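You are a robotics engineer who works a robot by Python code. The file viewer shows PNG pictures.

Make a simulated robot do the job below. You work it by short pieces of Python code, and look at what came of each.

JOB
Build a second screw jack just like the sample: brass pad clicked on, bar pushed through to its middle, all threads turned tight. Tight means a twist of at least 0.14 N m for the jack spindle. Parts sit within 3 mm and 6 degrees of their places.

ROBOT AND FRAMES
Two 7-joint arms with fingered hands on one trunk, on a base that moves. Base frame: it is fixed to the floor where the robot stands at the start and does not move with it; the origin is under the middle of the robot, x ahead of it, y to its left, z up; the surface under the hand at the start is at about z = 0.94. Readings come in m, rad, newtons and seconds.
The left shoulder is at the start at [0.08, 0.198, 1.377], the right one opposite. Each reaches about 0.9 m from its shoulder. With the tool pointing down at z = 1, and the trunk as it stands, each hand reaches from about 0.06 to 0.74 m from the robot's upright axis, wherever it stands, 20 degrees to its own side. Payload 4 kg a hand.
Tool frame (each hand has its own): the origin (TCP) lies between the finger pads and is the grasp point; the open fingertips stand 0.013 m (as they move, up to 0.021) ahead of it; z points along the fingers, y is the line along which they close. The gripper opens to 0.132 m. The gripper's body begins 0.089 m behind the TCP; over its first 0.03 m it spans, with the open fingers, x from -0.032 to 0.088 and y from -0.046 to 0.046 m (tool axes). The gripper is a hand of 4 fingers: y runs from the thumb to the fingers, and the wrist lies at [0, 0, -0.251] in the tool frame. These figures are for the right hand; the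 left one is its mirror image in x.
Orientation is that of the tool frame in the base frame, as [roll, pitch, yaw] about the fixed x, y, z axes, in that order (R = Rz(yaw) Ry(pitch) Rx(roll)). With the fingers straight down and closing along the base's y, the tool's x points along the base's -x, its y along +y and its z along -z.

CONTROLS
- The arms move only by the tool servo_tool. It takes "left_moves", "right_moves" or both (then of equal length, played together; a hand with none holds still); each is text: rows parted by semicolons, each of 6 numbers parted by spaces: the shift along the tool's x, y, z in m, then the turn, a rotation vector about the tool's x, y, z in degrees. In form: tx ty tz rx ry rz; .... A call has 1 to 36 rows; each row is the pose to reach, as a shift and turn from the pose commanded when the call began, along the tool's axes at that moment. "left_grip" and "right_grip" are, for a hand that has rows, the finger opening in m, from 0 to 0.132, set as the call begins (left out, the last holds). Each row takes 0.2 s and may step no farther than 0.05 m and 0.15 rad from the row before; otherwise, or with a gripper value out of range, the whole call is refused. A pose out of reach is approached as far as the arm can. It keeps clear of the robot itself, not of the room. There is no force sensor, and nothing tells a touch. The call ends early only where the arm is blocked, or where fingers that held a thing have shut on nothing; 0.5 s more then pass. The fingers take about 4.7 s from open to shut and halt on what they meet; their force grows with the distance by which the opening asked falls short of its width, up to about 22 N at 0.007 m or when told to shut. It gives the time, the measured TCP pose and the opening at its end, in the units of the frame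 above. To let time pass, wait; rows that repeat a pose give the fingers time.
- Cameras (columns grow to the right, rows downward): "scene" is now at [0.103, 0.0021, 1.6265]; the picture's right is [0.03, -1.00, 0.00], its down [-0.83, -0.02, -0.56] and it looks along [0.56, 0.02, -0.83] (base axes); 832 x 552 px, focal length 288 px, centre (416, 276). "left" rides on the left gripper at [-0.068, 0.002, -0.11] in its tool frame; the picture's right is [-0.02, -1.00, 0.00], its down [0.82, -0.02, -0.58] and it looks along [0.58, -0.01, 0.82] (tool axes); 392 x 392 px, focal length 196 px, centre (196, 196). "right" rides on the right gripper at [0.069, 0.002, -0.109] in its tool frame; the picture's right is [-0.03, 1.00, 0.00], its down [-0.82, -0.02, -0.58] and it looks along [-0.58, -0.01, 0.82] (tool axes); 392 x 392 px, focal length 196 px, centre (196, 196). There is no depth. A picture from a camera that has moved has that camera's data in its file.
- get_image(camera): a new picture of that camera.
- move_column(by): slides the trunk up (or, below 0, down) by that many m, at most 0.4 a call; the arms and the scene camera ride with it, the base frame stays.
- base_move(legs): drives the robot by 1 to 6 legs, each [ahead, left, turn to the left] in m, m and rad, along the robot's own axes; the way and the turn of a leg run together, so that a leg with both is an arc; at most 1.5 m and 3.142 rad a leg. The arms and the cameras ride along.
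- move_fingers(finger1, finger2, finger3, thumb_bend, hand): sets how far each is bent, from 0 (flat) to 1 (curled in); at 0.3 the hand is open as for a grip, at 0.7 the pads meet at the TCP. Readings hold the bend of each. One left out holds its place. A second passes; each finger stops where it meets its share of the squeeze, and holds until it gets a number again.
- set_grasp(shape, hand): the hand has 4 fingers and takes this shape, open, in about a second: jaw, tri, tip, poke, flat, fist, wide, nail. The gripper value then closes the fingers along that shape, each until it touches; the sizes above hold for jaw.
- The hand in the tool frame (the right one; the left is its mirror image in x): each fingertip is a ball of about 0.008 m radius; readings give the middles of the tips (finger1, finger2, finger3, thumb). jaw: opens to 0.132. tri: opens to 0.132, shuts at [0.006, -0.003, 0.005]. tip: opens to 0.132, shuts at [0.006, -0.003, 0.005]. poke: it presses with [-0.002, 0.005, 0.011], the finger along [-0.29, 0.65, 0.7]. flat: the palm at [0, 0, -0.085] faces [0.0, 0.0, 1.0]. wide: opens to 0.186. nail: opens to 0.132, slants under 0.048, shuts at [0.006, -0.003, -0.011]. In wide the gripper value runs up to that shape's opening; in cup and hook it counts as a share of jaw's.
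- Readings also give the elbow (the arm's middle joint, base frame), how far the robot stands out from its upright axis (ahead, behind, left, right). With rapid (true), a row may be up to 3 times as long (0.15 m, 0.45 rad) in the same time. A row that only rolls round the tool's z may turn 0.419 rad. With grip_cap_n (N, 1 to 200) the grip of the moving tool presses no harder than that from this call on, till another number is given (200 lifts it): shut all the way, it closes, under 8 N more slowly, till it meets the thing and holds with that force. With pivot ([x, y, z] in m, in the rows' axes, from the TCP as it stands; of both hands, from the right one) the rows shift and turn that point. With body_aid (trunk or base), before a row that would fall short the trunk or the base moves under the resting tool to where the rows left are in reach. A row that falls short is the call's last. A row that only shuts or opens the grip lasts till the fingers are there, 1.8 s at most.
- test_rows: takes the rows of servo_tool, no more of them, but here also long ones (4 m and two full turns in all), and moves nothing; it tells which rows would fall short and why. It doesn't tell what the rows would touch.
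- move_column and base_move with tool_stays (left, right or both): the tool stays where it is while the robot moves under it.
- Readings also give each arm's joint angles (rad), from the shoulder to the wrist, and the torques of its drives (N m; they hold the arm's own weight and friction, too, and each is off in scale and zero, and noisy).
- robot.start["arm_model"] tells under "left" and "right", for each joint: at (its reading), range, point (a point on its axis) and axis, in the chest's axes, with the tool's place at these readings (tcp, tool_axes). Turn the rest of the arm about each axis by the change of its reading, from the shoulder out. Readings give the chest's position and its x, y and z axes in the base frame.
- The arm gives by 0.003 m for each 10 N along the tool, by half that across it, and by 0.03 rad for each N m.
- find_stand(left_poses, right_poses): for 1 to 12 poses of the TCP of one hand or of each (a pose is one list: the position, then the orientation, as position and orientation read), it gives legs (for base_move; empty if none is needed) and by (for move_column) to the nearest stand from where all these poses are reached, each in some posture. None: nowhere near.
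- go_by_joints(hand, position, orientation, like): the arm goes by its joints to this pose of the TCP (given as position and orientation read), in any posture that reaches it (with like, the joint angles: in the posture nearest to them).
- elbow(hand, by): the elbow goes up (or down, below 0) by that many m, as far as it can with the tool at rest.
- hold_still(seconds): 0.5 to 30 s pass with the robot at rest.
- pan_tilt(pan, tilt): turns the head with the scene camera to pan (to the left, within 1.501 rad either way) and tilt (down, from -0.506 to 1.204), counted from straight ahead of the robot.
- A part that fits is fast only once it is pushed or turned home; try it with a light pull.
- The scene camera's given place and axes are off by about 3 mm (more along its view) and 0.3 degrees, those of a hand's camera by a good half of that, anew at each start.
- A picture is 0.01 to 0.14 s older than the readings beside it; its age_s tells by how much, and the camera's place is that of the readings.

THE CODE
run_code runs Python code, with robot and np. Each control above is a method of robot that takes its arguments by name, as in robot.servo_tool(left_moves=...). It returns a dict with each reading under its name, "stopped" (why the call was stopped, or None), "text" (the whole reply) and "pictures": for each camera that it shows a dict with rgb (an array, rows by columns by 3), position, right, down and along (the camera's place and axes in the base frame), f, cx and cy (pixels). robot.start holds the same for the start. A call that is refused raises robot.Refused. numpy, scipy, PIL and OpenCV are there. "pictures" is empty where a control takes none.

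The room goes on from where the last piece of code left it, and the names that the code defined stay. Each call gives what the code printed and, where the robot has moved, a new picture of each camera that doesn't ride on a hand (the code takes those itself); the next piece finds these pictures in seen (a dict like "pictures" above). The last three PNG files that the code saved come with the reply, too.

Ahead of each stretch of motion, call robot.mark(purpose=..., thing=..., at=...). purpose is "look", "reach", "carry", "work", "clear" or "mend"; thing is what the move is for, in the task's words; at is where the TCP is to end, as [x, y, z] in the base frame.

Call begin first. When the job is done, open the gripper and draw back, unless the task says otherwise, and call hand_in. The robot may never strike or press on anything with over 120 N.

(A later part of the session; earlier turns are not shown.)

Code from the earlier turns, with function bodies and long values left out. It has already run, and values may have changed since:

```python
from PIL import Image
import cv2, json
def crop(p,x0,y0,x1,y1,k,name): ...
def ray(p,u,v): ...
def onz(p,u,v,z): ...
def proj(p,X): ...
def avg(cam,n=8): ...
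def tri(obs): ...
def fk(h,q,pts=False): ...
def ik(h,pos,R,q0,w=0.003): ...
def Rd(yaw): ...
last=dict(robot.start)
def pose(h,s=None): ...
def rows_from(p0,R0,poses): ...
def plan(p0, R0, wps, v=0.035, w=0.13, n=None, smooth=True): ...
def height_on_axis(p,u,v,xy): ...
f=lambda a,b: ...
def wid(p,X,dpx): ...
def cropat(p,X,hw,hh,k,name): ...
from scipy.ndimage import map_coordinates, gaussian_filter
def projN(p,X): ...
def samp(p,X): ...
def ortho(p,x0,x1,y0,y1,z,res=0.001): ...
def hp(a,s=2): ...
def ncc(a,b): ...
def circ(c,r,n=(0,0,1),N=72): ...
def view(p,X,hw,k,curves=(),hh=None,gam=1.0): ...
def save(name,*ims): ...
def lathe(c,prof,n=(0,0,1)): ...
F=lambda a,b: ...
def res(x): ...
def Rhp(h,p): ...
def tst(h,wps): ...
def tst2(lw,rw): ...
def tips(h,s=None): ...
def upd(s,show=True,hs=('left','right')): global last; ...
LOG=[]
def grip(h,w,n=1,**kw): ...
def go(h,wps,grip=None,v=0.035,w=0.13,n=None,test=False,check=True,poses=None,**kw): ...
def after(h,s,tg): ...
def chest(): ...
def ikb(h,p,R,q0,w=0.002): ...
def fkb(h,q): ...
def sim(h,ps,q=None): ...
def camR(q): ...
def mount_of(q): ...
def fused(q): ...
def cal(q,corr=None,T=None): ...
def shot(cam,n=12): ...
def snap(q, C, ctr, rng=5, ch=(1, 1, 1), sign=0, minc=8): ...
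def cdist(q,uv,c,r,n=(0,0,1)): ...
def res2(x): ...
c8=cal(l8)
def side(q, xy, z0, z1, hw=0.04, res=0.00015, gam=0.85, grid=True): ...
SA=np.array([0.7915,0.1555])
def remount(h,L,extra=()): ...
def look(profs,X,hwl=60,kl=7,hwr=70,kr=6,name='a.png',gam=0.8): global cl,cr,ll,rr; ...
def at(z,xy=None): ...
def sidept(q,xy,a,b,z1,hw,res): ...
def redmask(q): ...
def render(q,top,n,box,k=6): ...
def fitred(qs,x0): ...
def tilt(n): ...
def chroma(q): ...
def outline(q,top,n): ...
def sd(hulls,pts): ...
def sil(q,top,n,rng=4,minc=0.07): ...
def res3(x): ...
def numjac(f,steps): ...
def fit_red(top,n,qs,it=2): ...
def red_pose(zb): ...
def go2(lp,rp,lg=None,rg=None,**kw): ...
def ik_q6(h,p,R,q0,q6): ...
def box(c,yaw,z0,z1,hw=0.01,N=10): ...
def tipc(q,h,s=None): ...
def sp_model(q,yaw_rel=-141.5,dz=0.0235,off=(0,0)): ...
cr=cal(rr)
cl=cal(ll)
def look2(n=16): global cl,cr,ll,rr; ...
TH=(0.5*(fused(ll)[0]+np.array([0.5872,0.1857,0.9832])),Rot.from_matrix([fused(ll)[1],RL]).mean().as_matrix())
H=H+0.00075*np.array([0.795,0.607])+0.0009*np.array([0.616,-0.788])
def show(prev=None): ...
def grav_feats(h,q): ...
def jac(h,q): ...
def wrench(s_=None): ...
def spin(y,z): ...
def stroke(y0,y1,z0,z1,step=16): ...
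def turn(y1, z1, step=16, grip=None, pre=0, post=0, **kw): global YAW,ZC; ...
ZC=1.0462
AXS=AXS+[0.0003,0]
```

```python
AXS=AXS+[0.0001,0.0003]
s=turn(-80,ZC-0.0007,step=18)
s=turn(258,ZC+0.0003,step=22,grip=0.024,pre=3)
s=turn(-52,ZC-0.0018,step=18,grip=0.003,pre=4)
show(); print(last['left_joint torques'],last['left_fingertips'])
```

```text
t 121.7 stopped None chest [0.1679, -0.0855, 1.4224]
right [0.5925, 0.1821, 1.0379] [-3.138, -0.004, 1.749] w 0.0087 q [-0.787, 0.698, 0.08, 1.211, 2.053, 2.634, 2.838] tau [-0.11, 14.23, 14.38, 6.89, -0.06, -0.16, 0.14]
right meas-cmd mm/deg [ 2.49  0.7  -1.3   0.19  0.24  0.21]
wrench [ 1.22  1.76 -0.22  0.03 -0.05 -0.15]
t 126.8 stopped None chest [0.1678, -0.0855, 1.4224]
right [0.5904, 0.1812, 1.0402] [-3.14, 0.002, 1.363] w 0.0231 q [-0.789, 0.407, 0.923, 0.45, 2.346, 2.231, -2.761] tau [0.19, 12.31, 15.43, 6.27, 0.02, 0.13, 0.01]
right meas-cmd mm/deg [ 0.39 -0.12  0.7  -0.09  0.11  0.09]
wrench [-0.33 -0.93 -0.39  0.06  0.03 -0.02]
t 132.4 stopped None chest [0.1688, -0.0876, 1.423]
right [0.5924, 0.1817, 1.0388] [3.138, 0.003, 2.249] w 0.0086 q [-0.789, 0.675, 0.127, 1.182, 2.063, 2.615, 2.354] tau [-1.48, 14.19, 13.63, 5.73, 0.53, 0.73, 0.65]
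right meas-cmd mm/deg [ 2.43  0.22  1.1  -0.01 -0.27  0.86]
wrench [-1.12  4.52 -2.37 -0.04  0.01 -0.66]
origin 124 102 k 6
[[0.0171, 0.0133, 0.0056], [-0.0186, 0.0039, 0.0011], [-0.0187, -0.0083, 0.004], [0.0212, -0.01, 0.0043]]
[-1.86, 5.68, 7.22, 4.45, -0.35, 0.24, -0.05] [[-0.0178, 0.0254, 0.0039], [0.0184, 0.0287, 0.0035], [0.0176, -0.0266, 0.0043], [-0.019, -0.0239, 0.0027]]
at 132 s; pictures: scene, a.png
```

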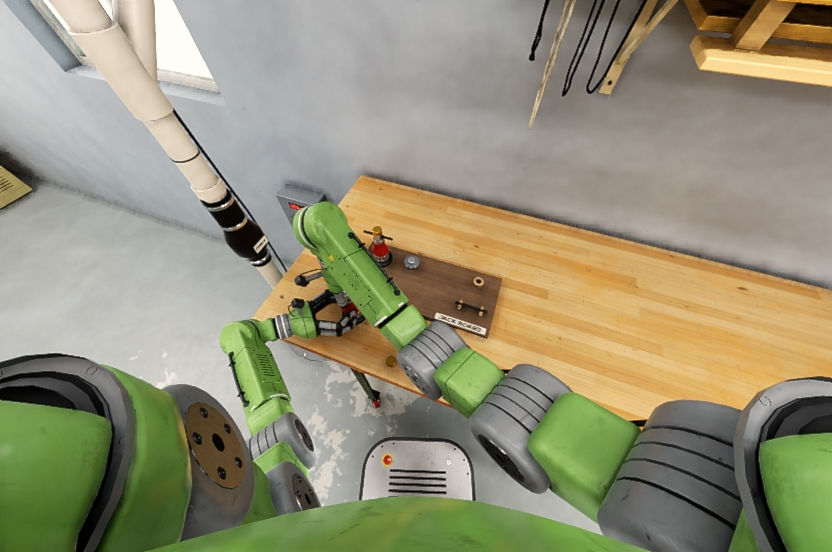

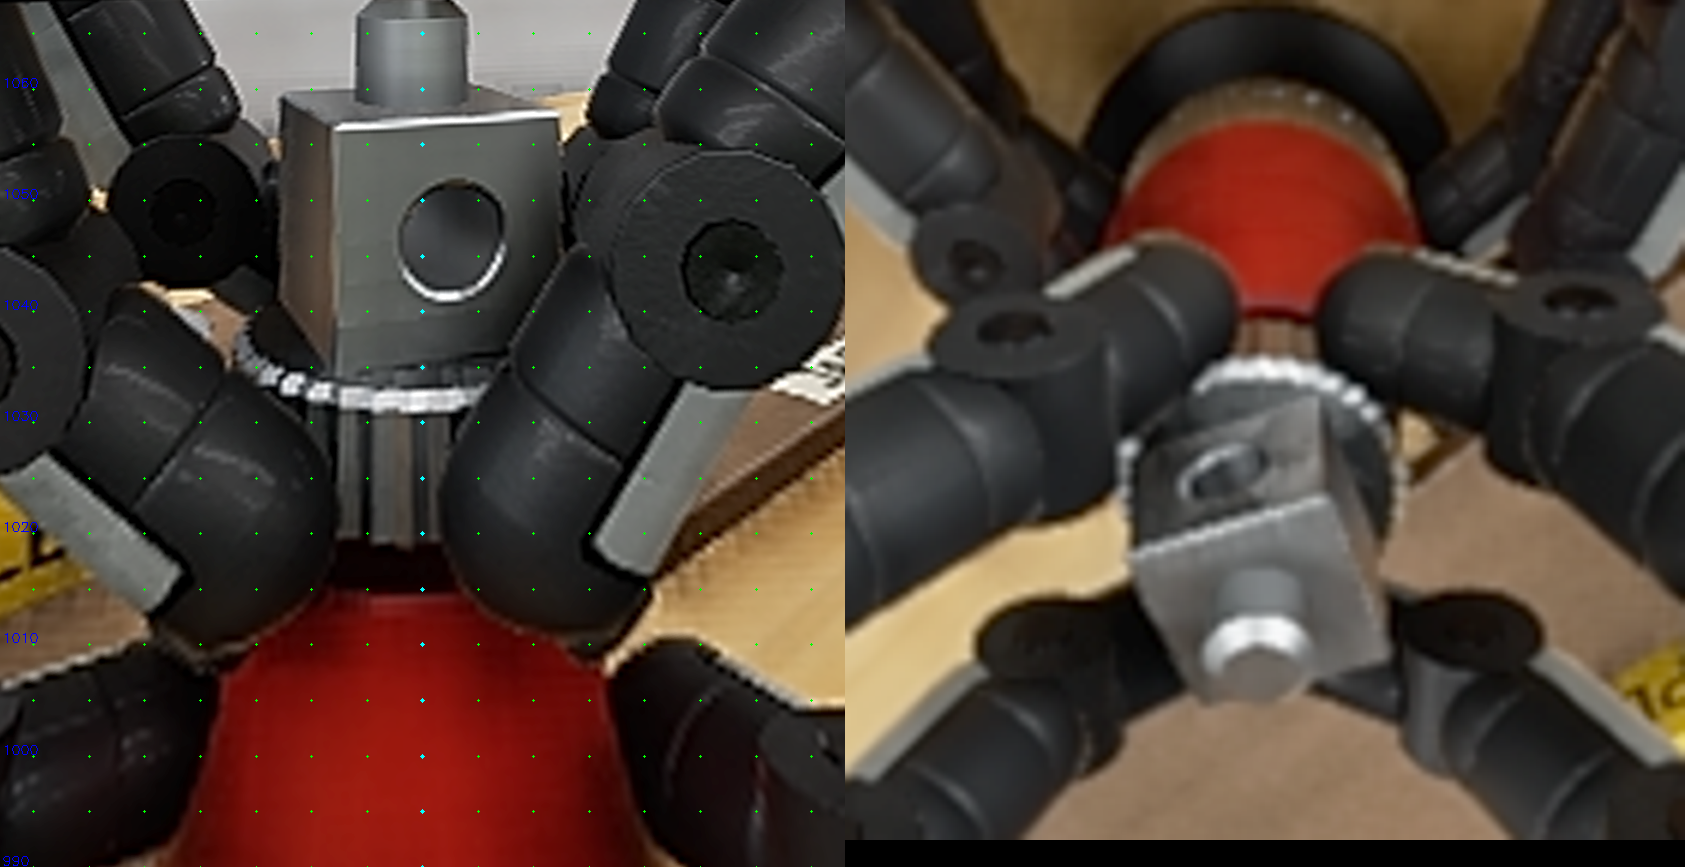

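```python
freeL=[s_ for s_ in LOG if s_['t']<60.7 and s_['t'] not in (10.9,12.4,14.2)]
A=np.vstack([np.hstack([grav_feats('left',np.array(s_['left_joint angles'])),np.eye(7)]) for s_ in freeL]); y=np.concatenate([s_['left_joint torques'] for s_ in freeL])
W=np.tile([1/.4,1/.5,1/.5,1/.3,1/.08,1/.08,1/.06],len(freeL))
GML=np.linalg.solve((A*W[:,None]).T@(A*W[:,None])+1e-3*np.eye(16),(A*W[:,None]).T@(y*W)); print((y-A@GML).reshape(-1,7).std(0).round(2))
def wrenchL(s_=None):
    s_=s_ or last; q=np.array(s_['left_joint angles']); t=np.array(s_['left_joint torques'])-np.hstack([grav_feats('left',q),np.eye(7)])@GML
    J=jac('left',q); w=np.array([1/.4,1/.5,1/.5,1/.3,1/.08,1/.08,1/.06]); M=J.T*w[:,None]
    F=np.linalg.solve(M.T@M+np.diag([1e-4]*3+[3,3,1]),M.T@(t*w)); Rc=chest()[1]
    return np.r_[Rc@F[:3],Rc@F[3:]].round(2)
for s_ in LOG[-14:]: print(s_['t'],'L',wrenchL(s_),'R',wrench(s_))
save('a.png',side(cl,H,1.0,1.068,0.03,0.00008,gam=0.45),side(c8,SA,1.008,1.076,0.03,0.00008,gam=0.45))
save('b.png',view(cl,at(1.0,H),196,2)[0],view(cr,at(1.03,H),196,2)[0])
```

```text
[0.19 0.28 0.27 0.19 0.05 0.05 0.04]
74.9 L [-1.37 -1.08  1.97  0.13  0.02  0.37] R [-0.2  -0.4   0.75  0.08 -0.03  0.05]
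80.7 L [-0.9   2.18 -2.16 -0.07 -0.04  0.01] R [-0.03  0.14  0.77 -0.04 -0.02 -0.02]
82.0 L [ 0.45  3.54 -4.21 -0.39 -0.34 -0.38] R [ 3.13 -2.07 -1.05  0.06  0.07  0.06]
85.0 L [-1.95  1.11 -2.47  0.05 -0.04  0.22] R [ 1.58 -0.97 -5.4  -0.05 -0.12 -0.07]
88.2 L [-2.03  1.53 -2.81 -0.45 -0.14 -0.42] R [ 3.2   4.24 -7.45  0.01 -0.01 -0.12]
92.4 L [-1.43 -0.01 -2.07  0.21  0.12  0.41] R [-0.28 -0.69 -0.11 -0.01 -0.04 -0.04]
98.5 L [ 0.07 -1.28 -2.8   0.28  0.08  0.69] R [-1.98  0.55  0.53  0.07  0.   -0.09]
103.6 L [-0.22  0.34 -3.44 -0.12 -0.07  0.12] R [-0.35 -0.4  -0.19  0.02 -0.03 -0.06]
109.7 L [ 1.25  0.07 -4.76  0.   -0.12  0.34] R [-3.01 -0.62  1.    0.02  0.02  0.06]
114.7 L [-0.7   0.27 -3.38 -0.05 -0.06  0.23] R [-0.15  0.02 -0.75 -0.05 -0.05 -0.12]
119.6 L [-0.28  3.71 -5.44 -0.37 -0.15  0.  ] R [-0.99 -4.52  3.61  0.02  0.03 -0.15]
121.7 L [-0.74 -0.55 -3.42  0.02 -0.03  0.25] R [ 1.22  1.76 -0.22  0.03 -0.05 -0.15]
126.8 L [-0.4  -0.58 -3.45  0.17 -0.06  0.26] R [-0.33 -0.93 -0.39  0.06  0.03 -0.02]
132.4 L [ 0.71 -1.11 -6.55 -0.13  0.01  0.37] R [-1.12  4.52 -2.37 -0.04  0.01 -0.66]
origin 0 0 k 2
origin 0 0 k 2
at 132 s; pictures: a.png, b.png
```

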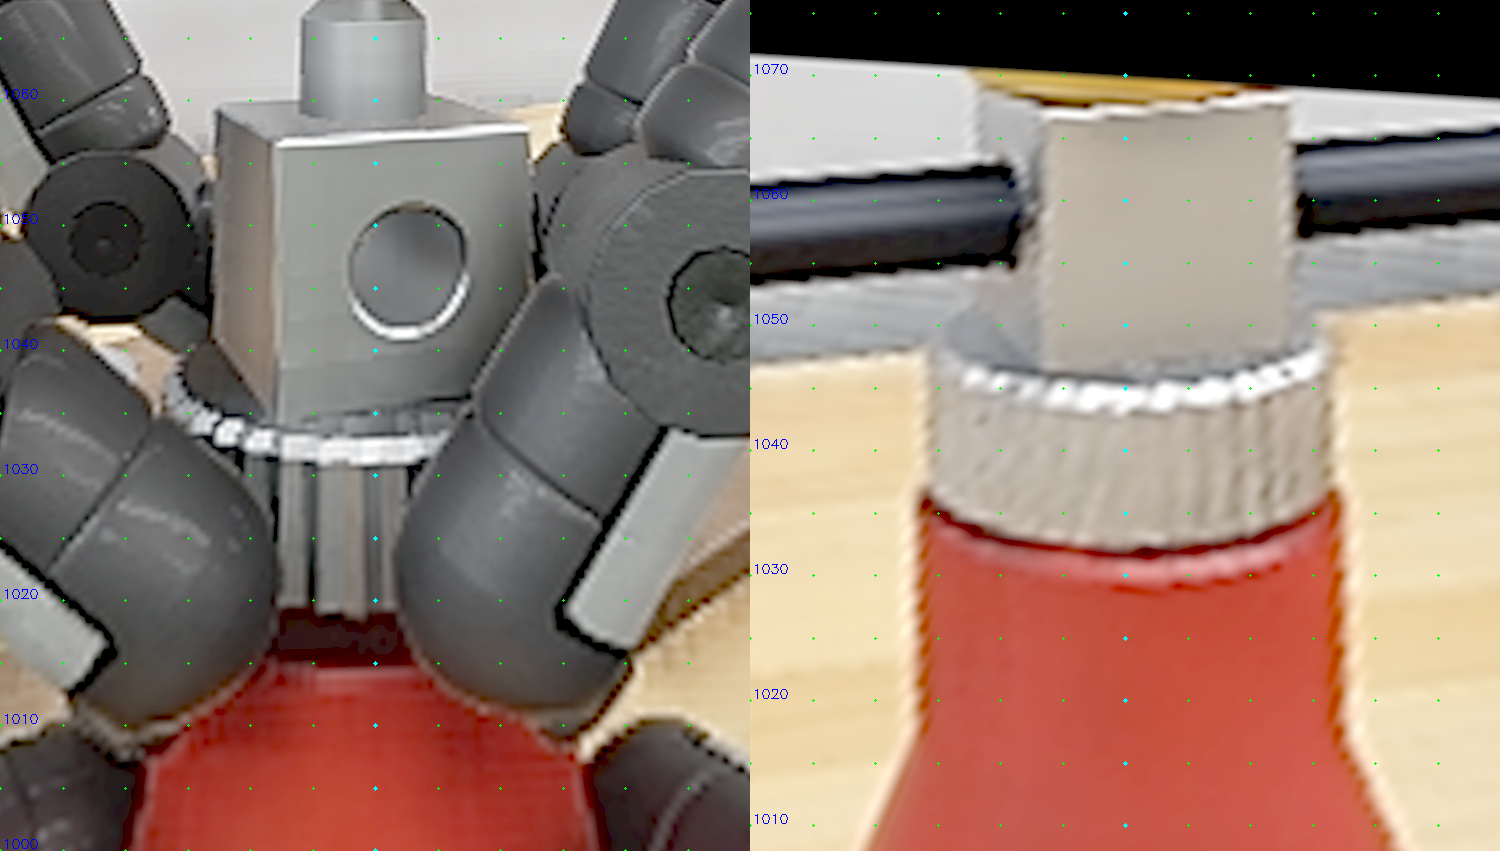

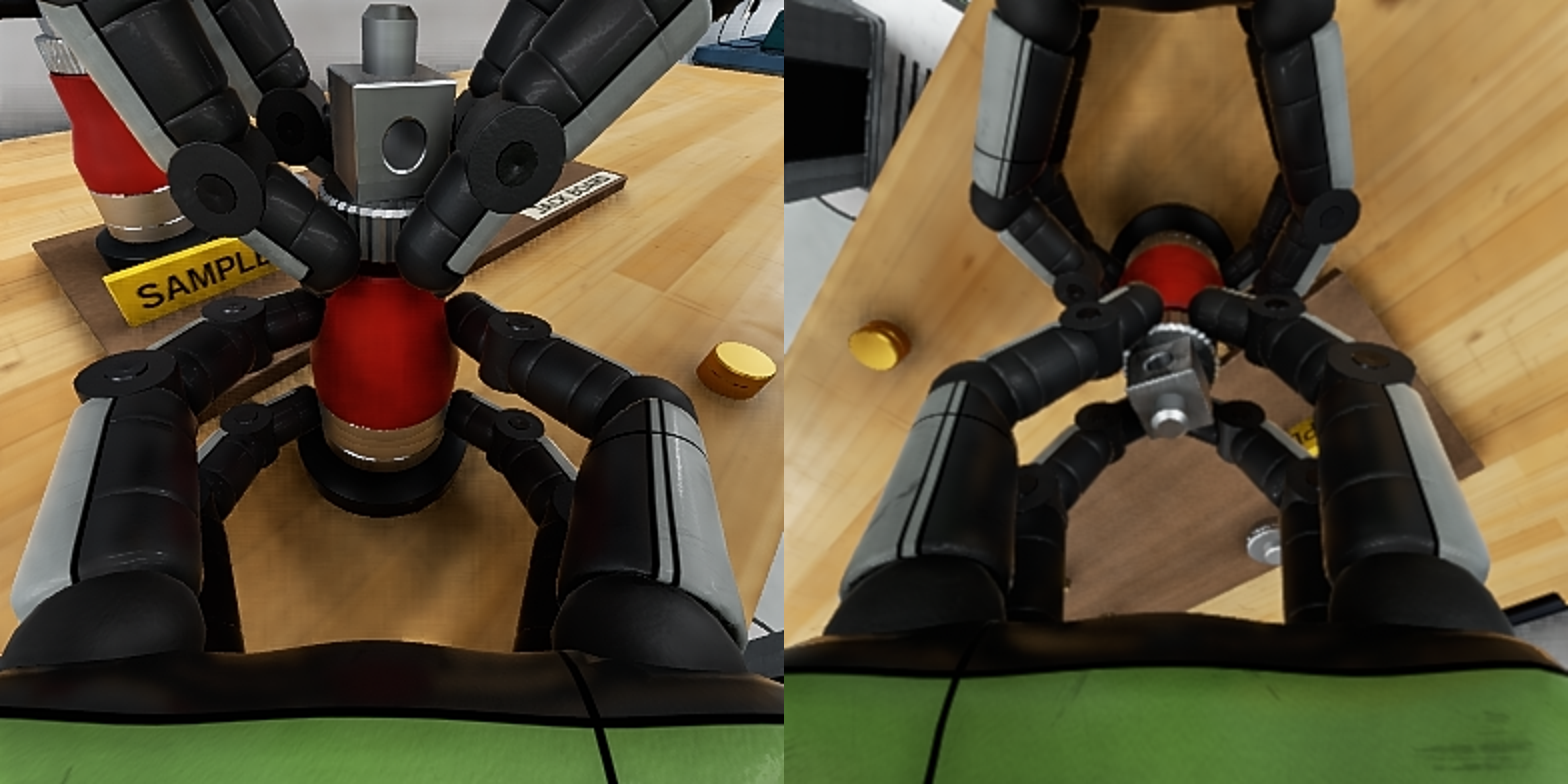

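```python
cT=cl
s=turn(218,ZC+0.003,step=22,grip=0.024,pre=3)
look2()
save('a.png',side(cl,H,1.0,1.068,0.03,0.00008,gam=0.5),side(cT,H,1.0,1.068,0.03,0.00008,gam=0.5))
save('b.png',view(cl,at(1.0,H),130,3)[0],view(cr,at(1.03,H),65,6,gam=0.7)[0]); print(wrenchL(),last['left_fingertips'])
```

```text
t 136.8 stopped None chest [0.1683, -0.0863, 1.4232]
right [0.5912, 0.1801, 1.0411] [-3.139, 0.004, 0.664] w 0.0244 q [-0.789, 0.424, 0.826, 0.578, 2.299, 2.307, -2.114] tau [-0.47, 13.1, 14.55, 6.44, -0.06, 0.07, 0.11]
right meas-cmd mm/deg [ 1.27 -1.1   0.4  -0.02  0.27  0.04]
wrench [-0.32  0.09 -0.7  -0.03 -0.06 -0.12]
origin 63 30 k 3
origin 129 113 k 6
[-1.22 -0.28 -5.65  0.   -0.05  0.37] [[-0.0178, 0.0254, 0.0039], [0.0176, 0.0284, 0.0036], [0.0176, -0.0266, 0.0043], [-0.0196, -0.0239, 0.0039]]
at 137 s; pictures: scene, a.png, b.png
```

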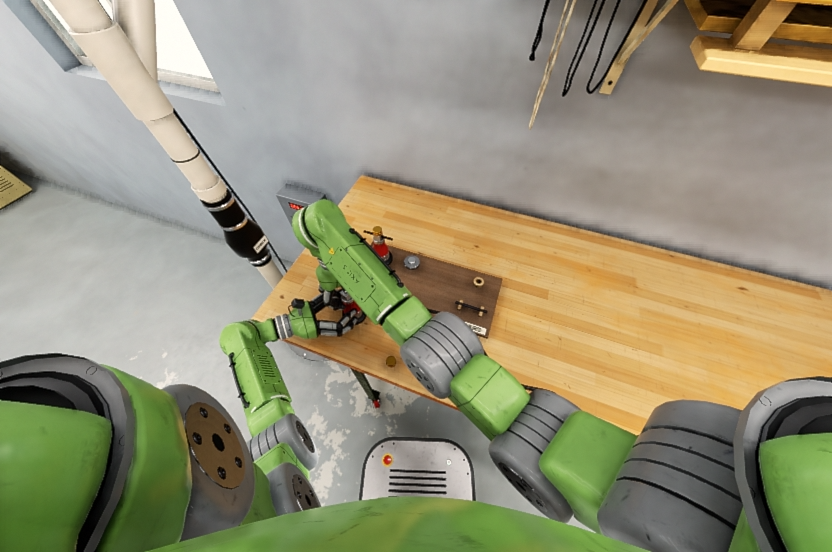

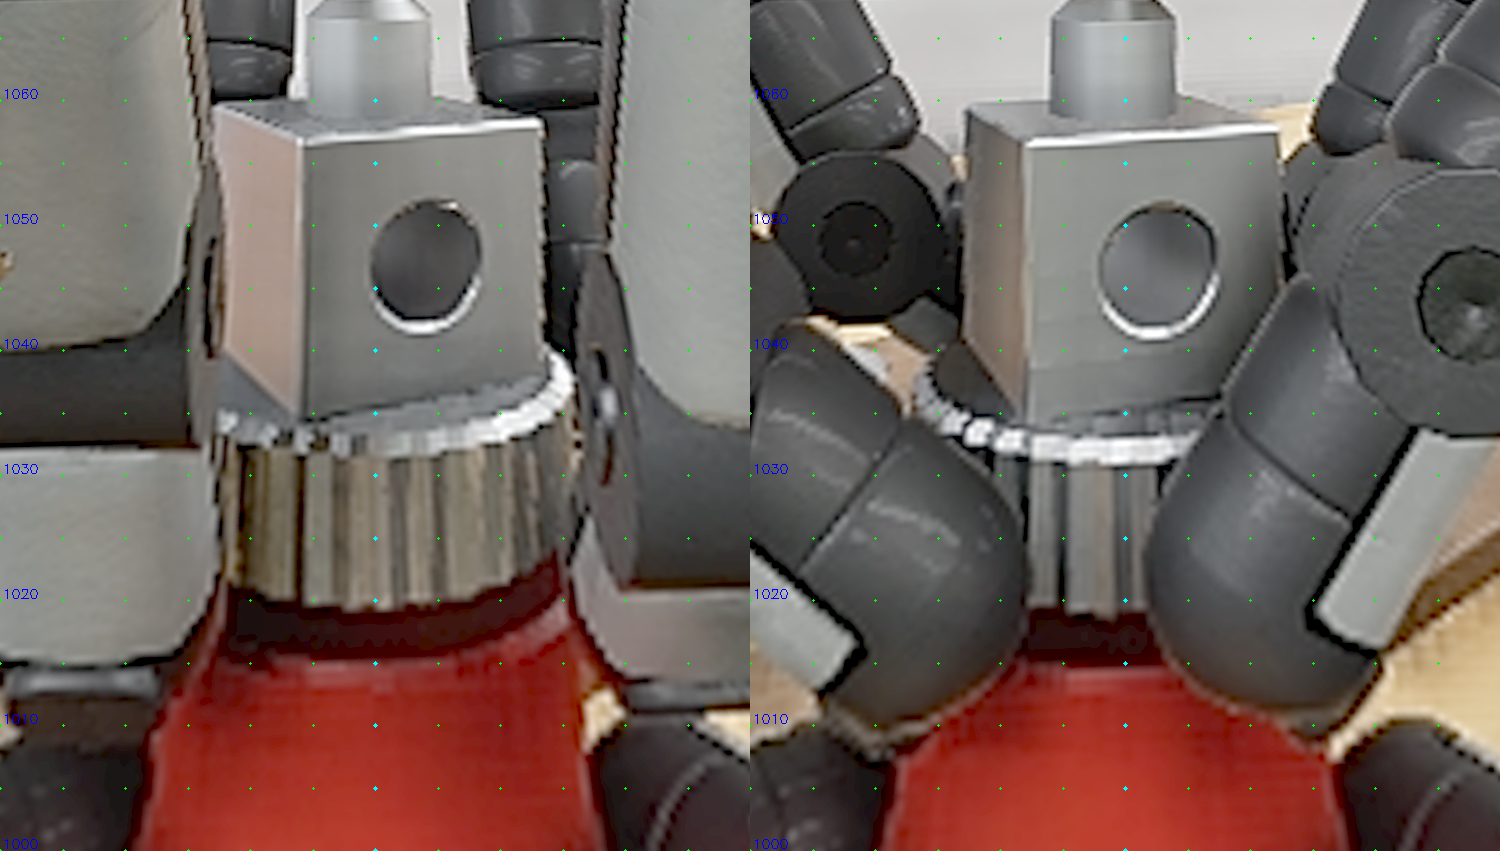

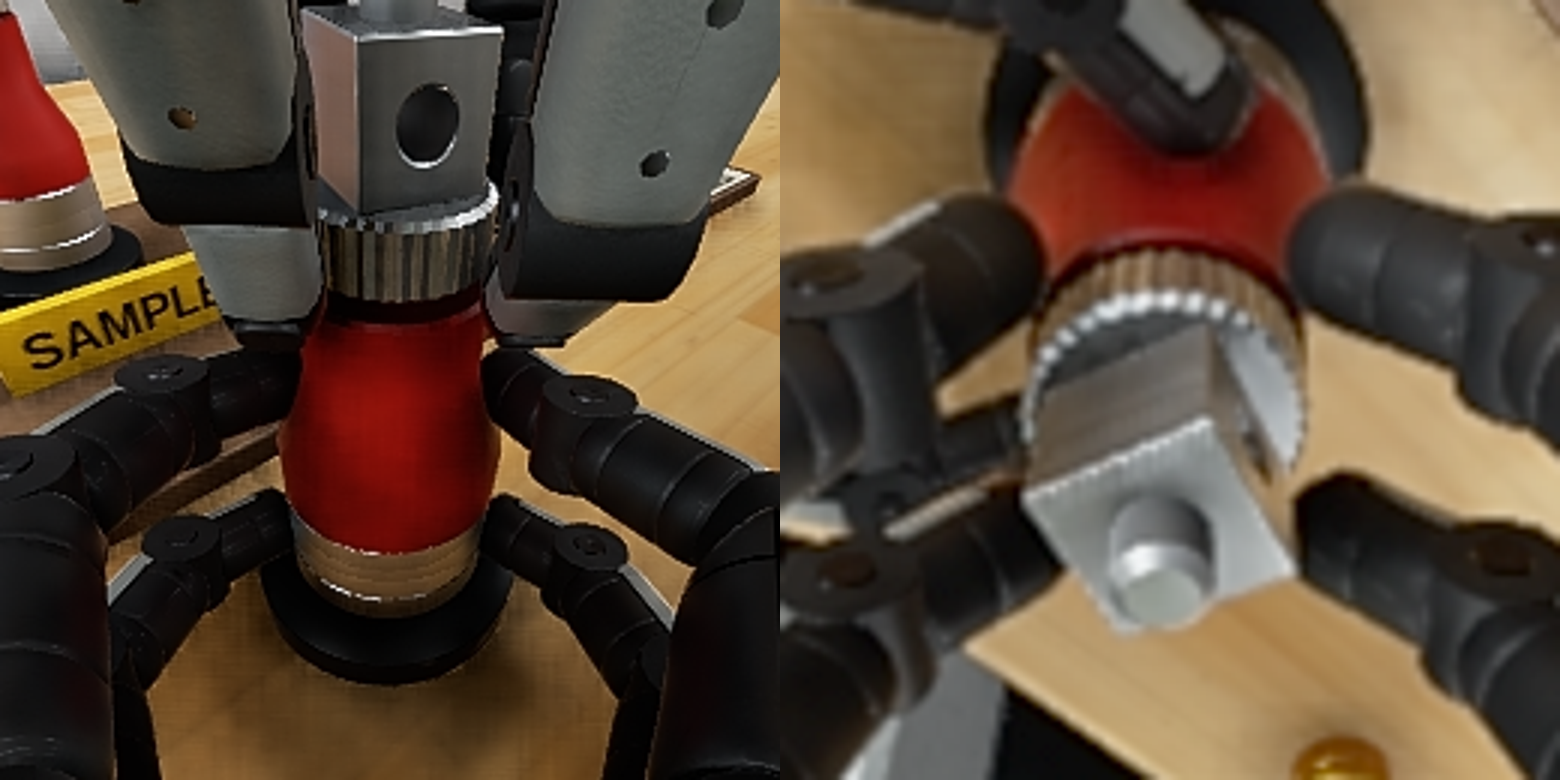

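```python
cT2=cl
AXS=AXS+np.array([-0.616,0.788])*0.0008
s=turn(208,ZC-0.0003,step=4,grip=0.003,pre=5)
look2()
save('a.png',side(cl,H,1.0,1.068,0.03,0.00008,gam=0.5),side(cT2,H,1.0,1.068,0.03,0.00008,gam=0.5))
save('b.png',view(cl,at(1.0,H),130,3)[0],view(cr,at(1.03,H),65,6,gam=0.7)[0]); print(wrenchL(),last['left_fingertips'],last['right_fingertips'])
```

```text
t 139.9 stopped None chest [0.1687, -0.0862, 1.4232]
right [0.5904, 0.1812, 1.0407] [3.136, -0.004, 0.495] w 0.0078 q [-0.796, 0.428, 0.799, 0.607, 2.281, 2.316, -1.946] tau [-0.51, 14.49, 17.63, 7.52, 0.19, 0.13, 0.17]
right meas-cmd mm/deg [ 0.99 -0.62  0.3  -0.17 -0.35  0.36]
wrench [-0.62  0.91  2.92  0.04 -0.01 -0.18]
origin 63 30 k 3
origin 130 114 k 6
[-0.37  0.14 -6.45 -0.19 -0.09  0.12] [[-0.0178, 0.0254, 0.0039], [0.0176, 0.0284, 0.0036], [0.0176, -0.0266, 0.0043], [-0.0196, -0.0239, 0.0039]] [[0.018, 0.0133, 0.0038], [-0.0185, 0.007, 0.003], [-0.018, -0.0071, 0.0031], [0.0185, -0.0104, 0.0036]]
at 140 s; pictures: scene, a.png, b.png
```

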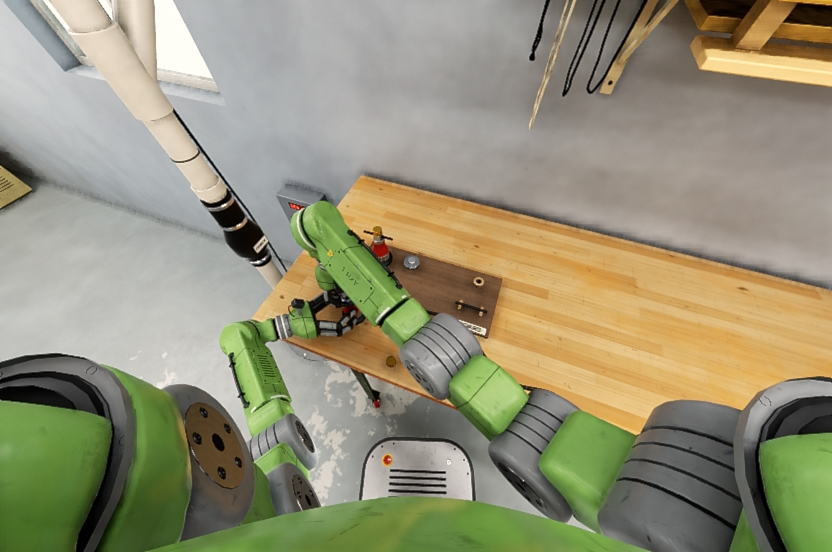

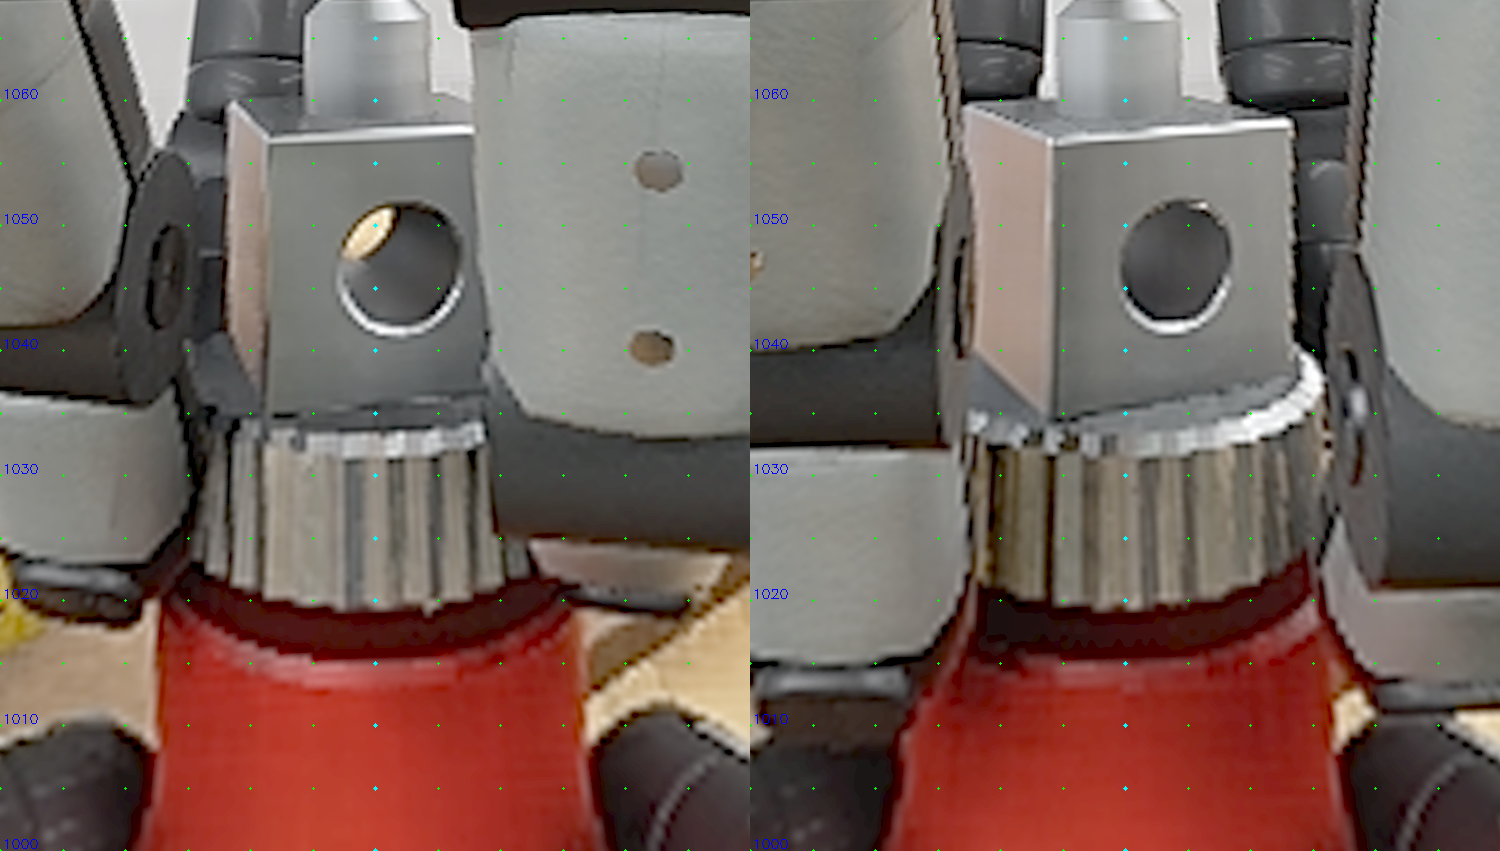

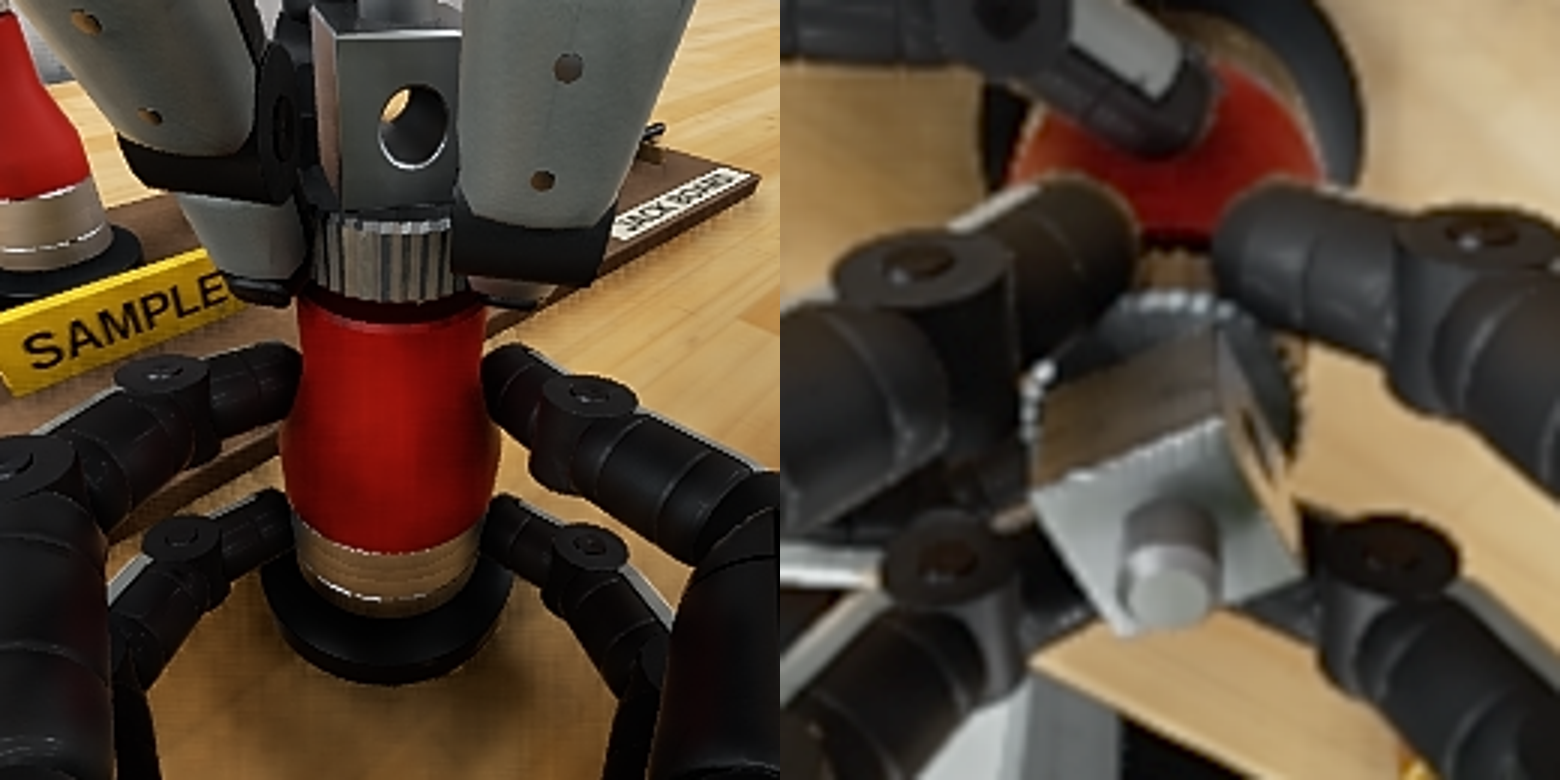

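```python
def show2():
    global cT2
    cT2=cl; look2()
    save('a.png',side(cl,H,1.0,1.068,0.03,0.00008,gam=0.5),side(cT2,H,1.0,1.068,0.03,0.00008,gam=0.5))
    save('b.png',view(cl,at(1.0,H),130,3)[0],view(cr,at(1.03,H),65,6,gam=0.7)[0]); print(wrenchL(),last['left_fingertips'],last['right_fingertips'])
s=turn(168,ZC-0.0005,step=10)
if last['right_joint torques'][6]<0.25:
    s=turn(128,ZC-0.0003,step=10)
show2()
```

```text
t 141.5 stopped None chest [0.1685, -0.086, 1.4232]
right [0.5906, 0.1824, 1.0411] [3.139, -0.01, -0.197] w 0.0077 q [-0.796, 0.459, 0.693, 0.717, 2.239, 2.374, -1.293] tau [-0.62, 13.79, 15.6, 6.58, 0.25, 0.66, 0.6]
right meas-cmd mm/deg [ 1.32  0.6   1.2  -0.26 -0.53  0.71]
wrench [-1.92  0.74  0.87  0.01  0.01 -0.61]
origin 63 30 k 3
origin 131 113 k 6
[ 0.81  1.08 -8.24 -0.56 -0.26 -0.24] [[-0.0178, 0.0254, 0.0039], [0.0176, 0.0284, 0.0036], [0.0176, -0.0266, 0.0043], [-0.0186, -0.0238, 0.0032]] [[0.018, 0.012, 0.0042], [-0.0185, 0.007, 0.003], [-0.018, -0.0071, 0.0031], [0.0192, -0.0087, 0.0039]]
at 142 s; pictures: scene, a.png, b.png
```

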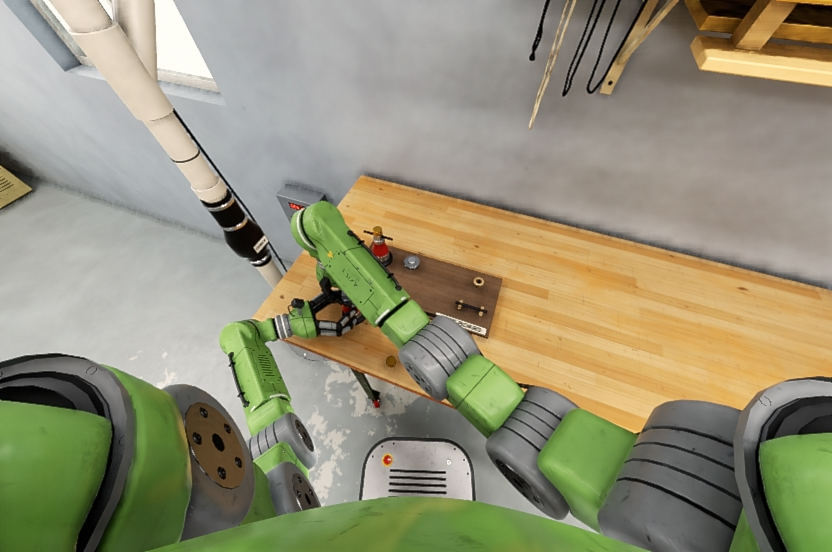

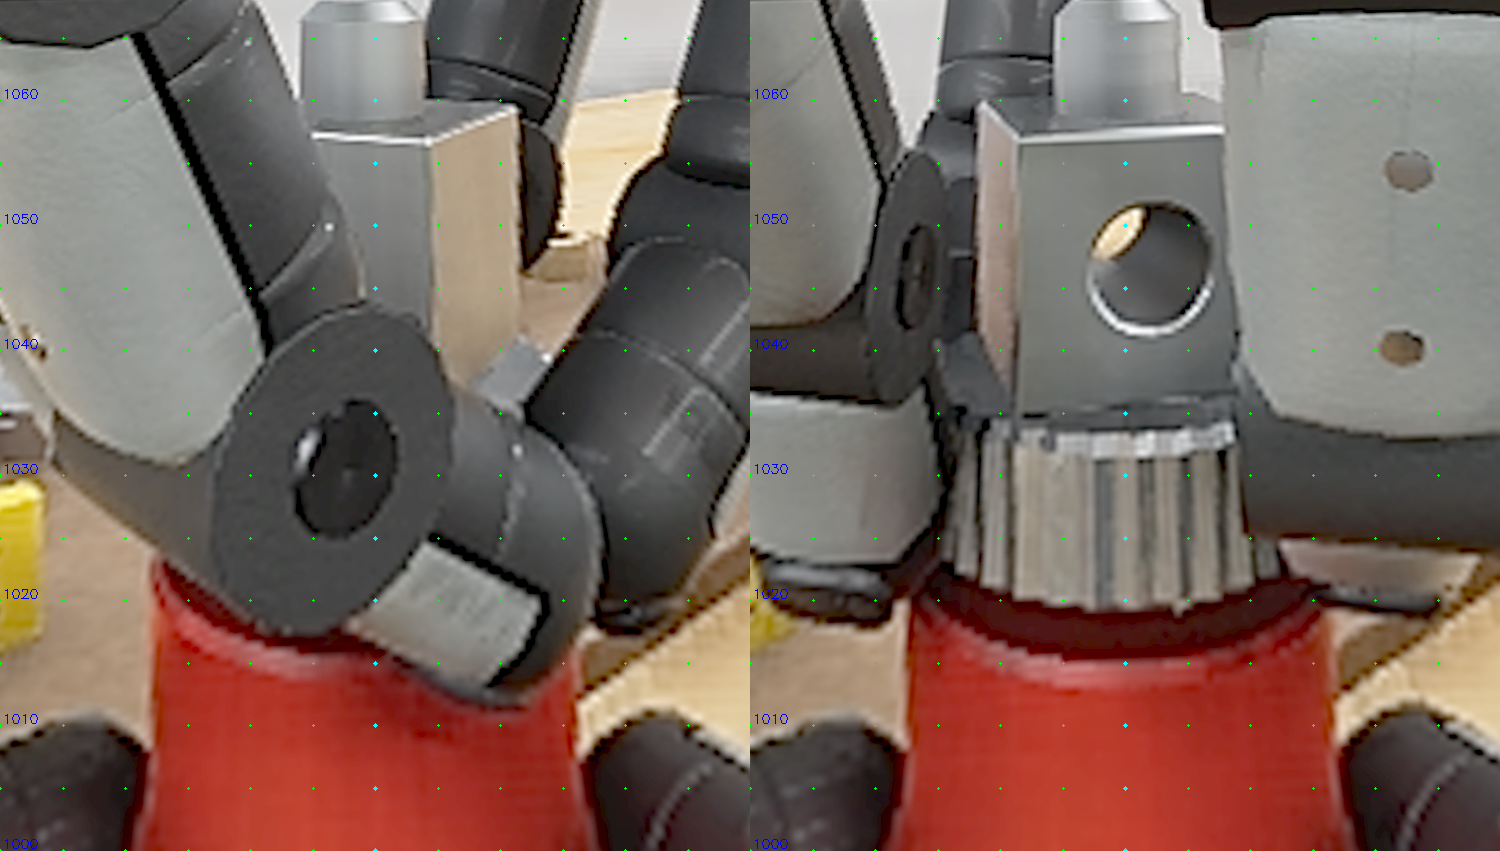

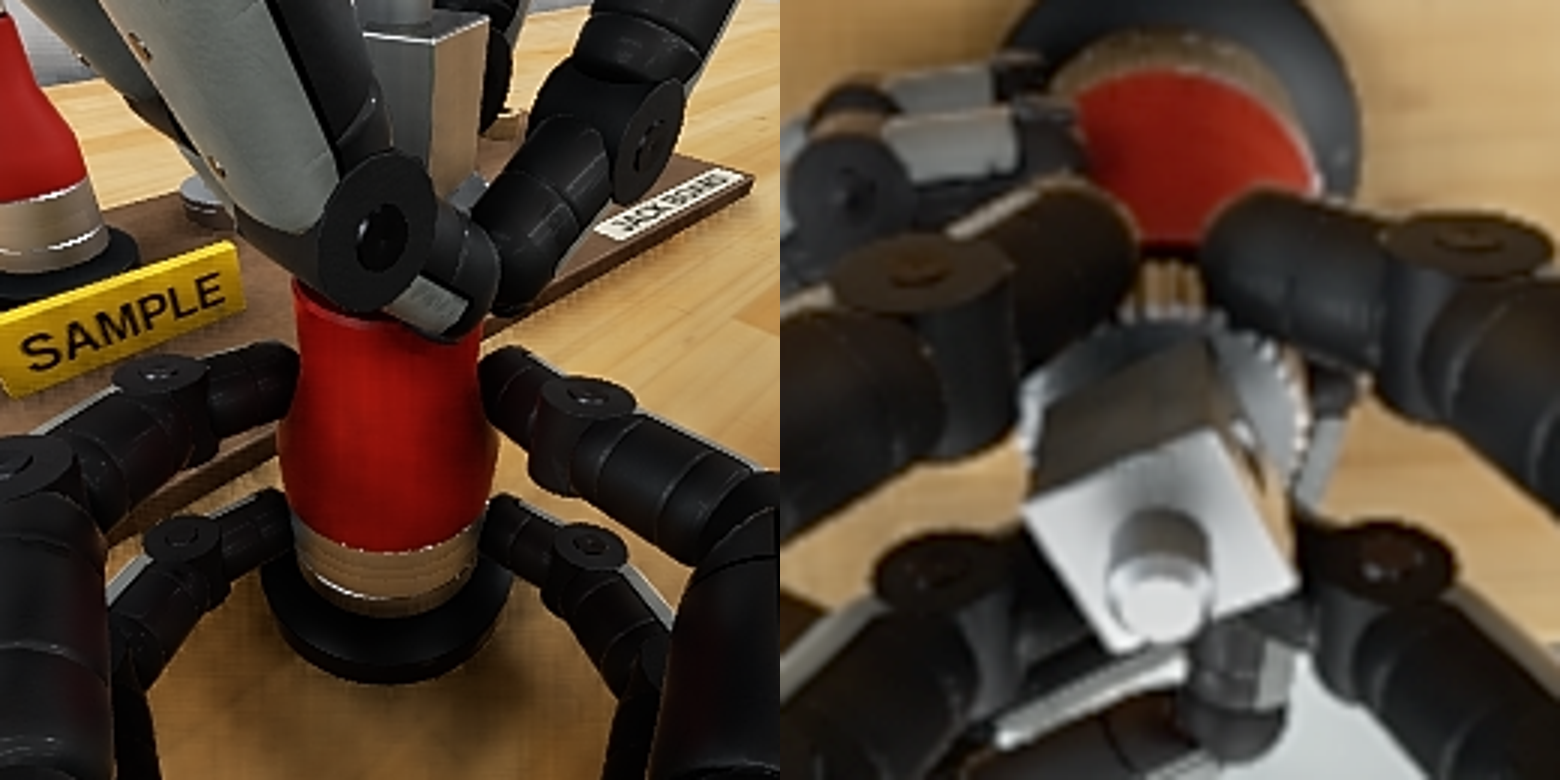

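```python
def enh(q):
    a=q['rgb'][125:260,140:250].astype(float); g=a.sum(2); hpass=(g-gaussian_filter(g,4))/(gaussian_filter(g,4)+30)
    return np.dstack([cv2.resize(np.clip(128+hpass*2500,0,255).astype(np.uint8),None,fx=5,fy=5,interpolation=cv2.INTER_CUBIC)]*3)
lbig=shot('left',60)
save('a.png',enh(cT),enh(cT2),enh(lbig))
```

```text
at 142 s; pictures: a.png
```

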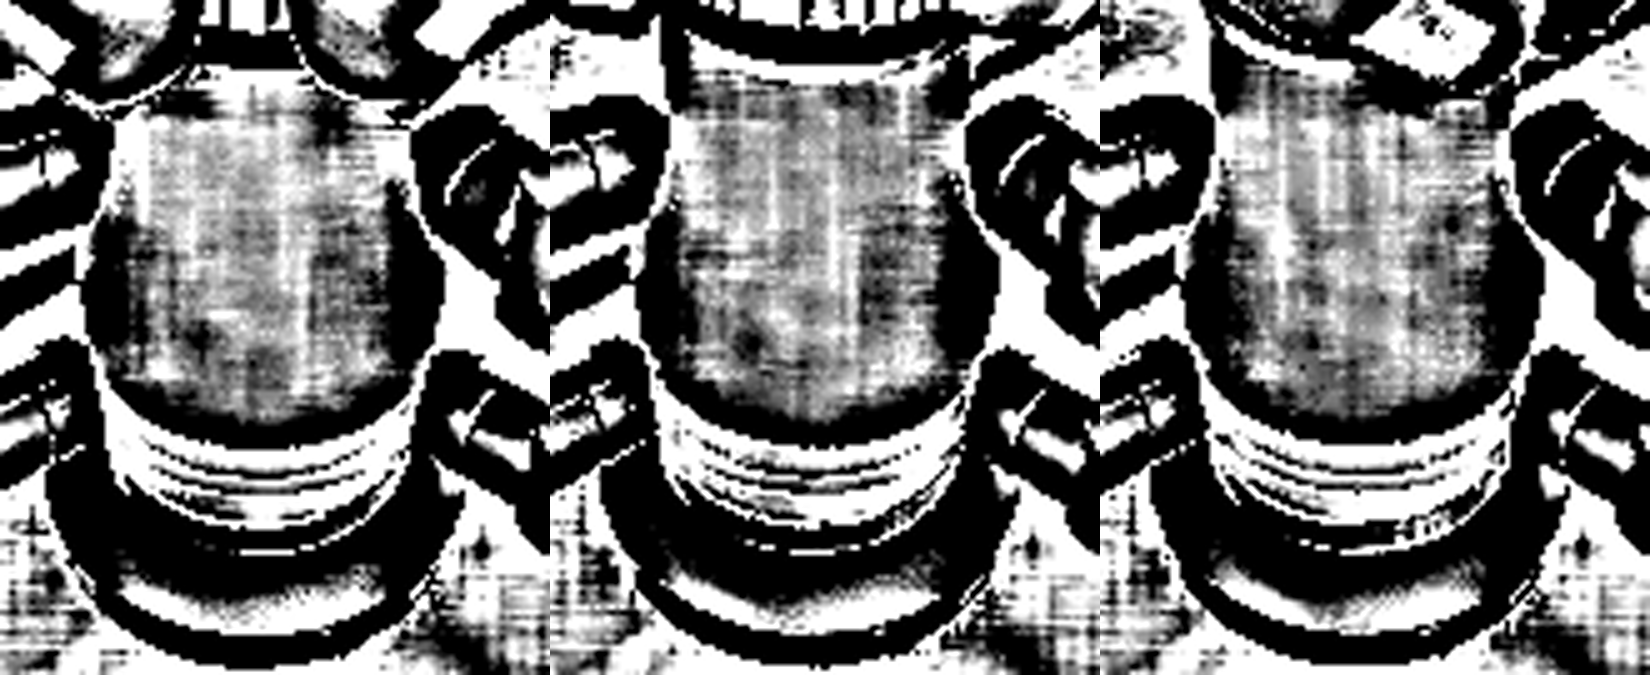

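```python
def unwrap(q,zr,c):
    a0=np.arctan2(*(q['position'][:2]-c)[::-1]); an=a0+np.radians(np.arange(-60,61,1.0)); zs=np.arange(zr[1],zr[0],-0.0004)
    r=np.interp(zs,[0.95,0.991,1.008,1.03],[0.024,0.024,0.017,0.017])
    G=np.stack([c[0]+r[:,None]*np.cos(an),c[1]+r[:,None]*np.sin(an),zs[:,None]+0*an],-1)
    g=np.log(samp(q,G).sum(2)+10); return gaussian_filter(g,1.2)-gaussian_filter(g,(1.2,7))
def xc(a,b):
    out=[]
    for s_ in range(-60,61,2):
        A_=a[:,max(0,s_):121+min(0,s_)];B_=b[:,max(0,-s_):121+min(0,-s_)]; out.append((round(ncc(A_[:,5:-5],B_[:,5:-5]),2),s_))
    return sorted(out)[::-1][:6]
ims=[]
for zr in [(0.982,1.018),(0.955,0.977)]:
    U=[unwrap(q,zr,H) for q in (cT,cT2,cal(lbig,T=TH))]
    print(zr,xc(U[0],U[1]),xc(U[1],U[2]))
    ims.append(np.hstack(U))
im=np.clip(128+np.vstack(ims)*2500,0,255).astype(np.uint8); Image.fromarray(cv2.resize(im,None,fx=4,fy=4,interpolation=cv2.INTER_CUBIC)).save('a.png')
```

```text
(0.982, 1.018) [(np.float64(0.65), 0), (np.float64(0.59), -2), (np.float64(0.57), 2), (np.float64(0.45), -4), (np.float64(0.42), 4), (np.float64(0.35), -6)] [(np.float64(0.78), 0), (np.float64(0.73), -2), (np.float64(0.7), 2), (np.float64(0.6), -4), (np.float64(0.54), 4), (np.float64(0.47), -6)]
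(0.955, 0.977) [(np.float64(0.5), -2), (np.float64(0.44), -4), (np.float64(0.43), 0), (np.float64(0.3), -6), (np.float64(0.29), 2), (np.float64(0.19), 42)] [(np.float64(0.54), 0), (np.float64(0.49), 2), (np.float64(0.4), -2), (np.float64(0.29), 4), (np.float64(0.24), -4), (np.float64(0.21), 52)]
at 142 s; pictures: a.png
```

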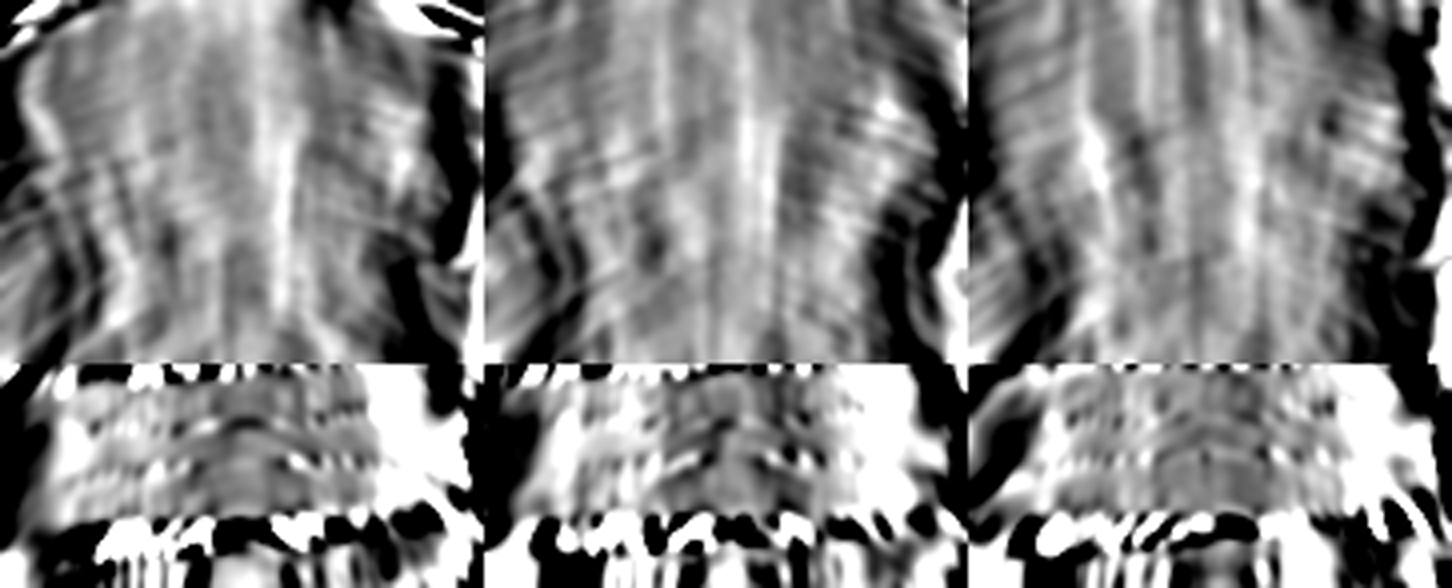

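```python
for i in range(2):
    s=upd(robot.hold_still(seconds=0.5),hs=('right',)); print(wrench(),wrenchL())
show2()
```

```text
t 142.0 stopped None chest [0.1684, -0.0859, 1.4232]
right [0.5906, 0.1824, 1.041] [3.137, -0.01, -0.199] w 0.0077 q [-0.796, 0.459, 0.691, 0.716, 2.238, 2.374, -1.293] tau [0.18, 13.8, 15.82, 6.52, 0.33, 0.64, 0.55]
[-1.44  0.48  0.91  0.1   0.13 -0.56] [ 0.8  -1.39 -6.45 -0.01  0.01  0.3 ]
t 142.5 stopped None chest [0.1684, -0.0859, 1.4232]
right [0.5906, 0.1824, 1.041] [3.137, -0.01, -0.199] w 0.0077 q [-0.796, 0.459, 0.691, 0.716, 2.238, 2.374, -1.293] tau [-0.65, 13.71, 15.4, 6.75, 0.38, 0.58, 0.58]
[-1.55  1.79  0.18  0.05  0.03 -0.59] [ 0.72 -2.53 -6.75 -0.03 -0.03  0.5 ]
origin 63 30 k 3
origin 131 113 k 6
[ 0.72 -2.53 -6.75 -0.03 -0.03  0.5 ] [[-0.0178, 0.0254, 0.0039], [0.0176, 0.0284, 0.0036], [0.0176, -0.0266, 0.0043], [-0.0186, -0.0238, 0.0032]] [[0.018, 0.012, 0.0042], [-0.0185, 0.007, 0.003], [-0.018, -0.0071, 0.0031], [0.0192, -0.0087, 0.0039]]
at 143 s; pictures: scene, a.png, b.png
```

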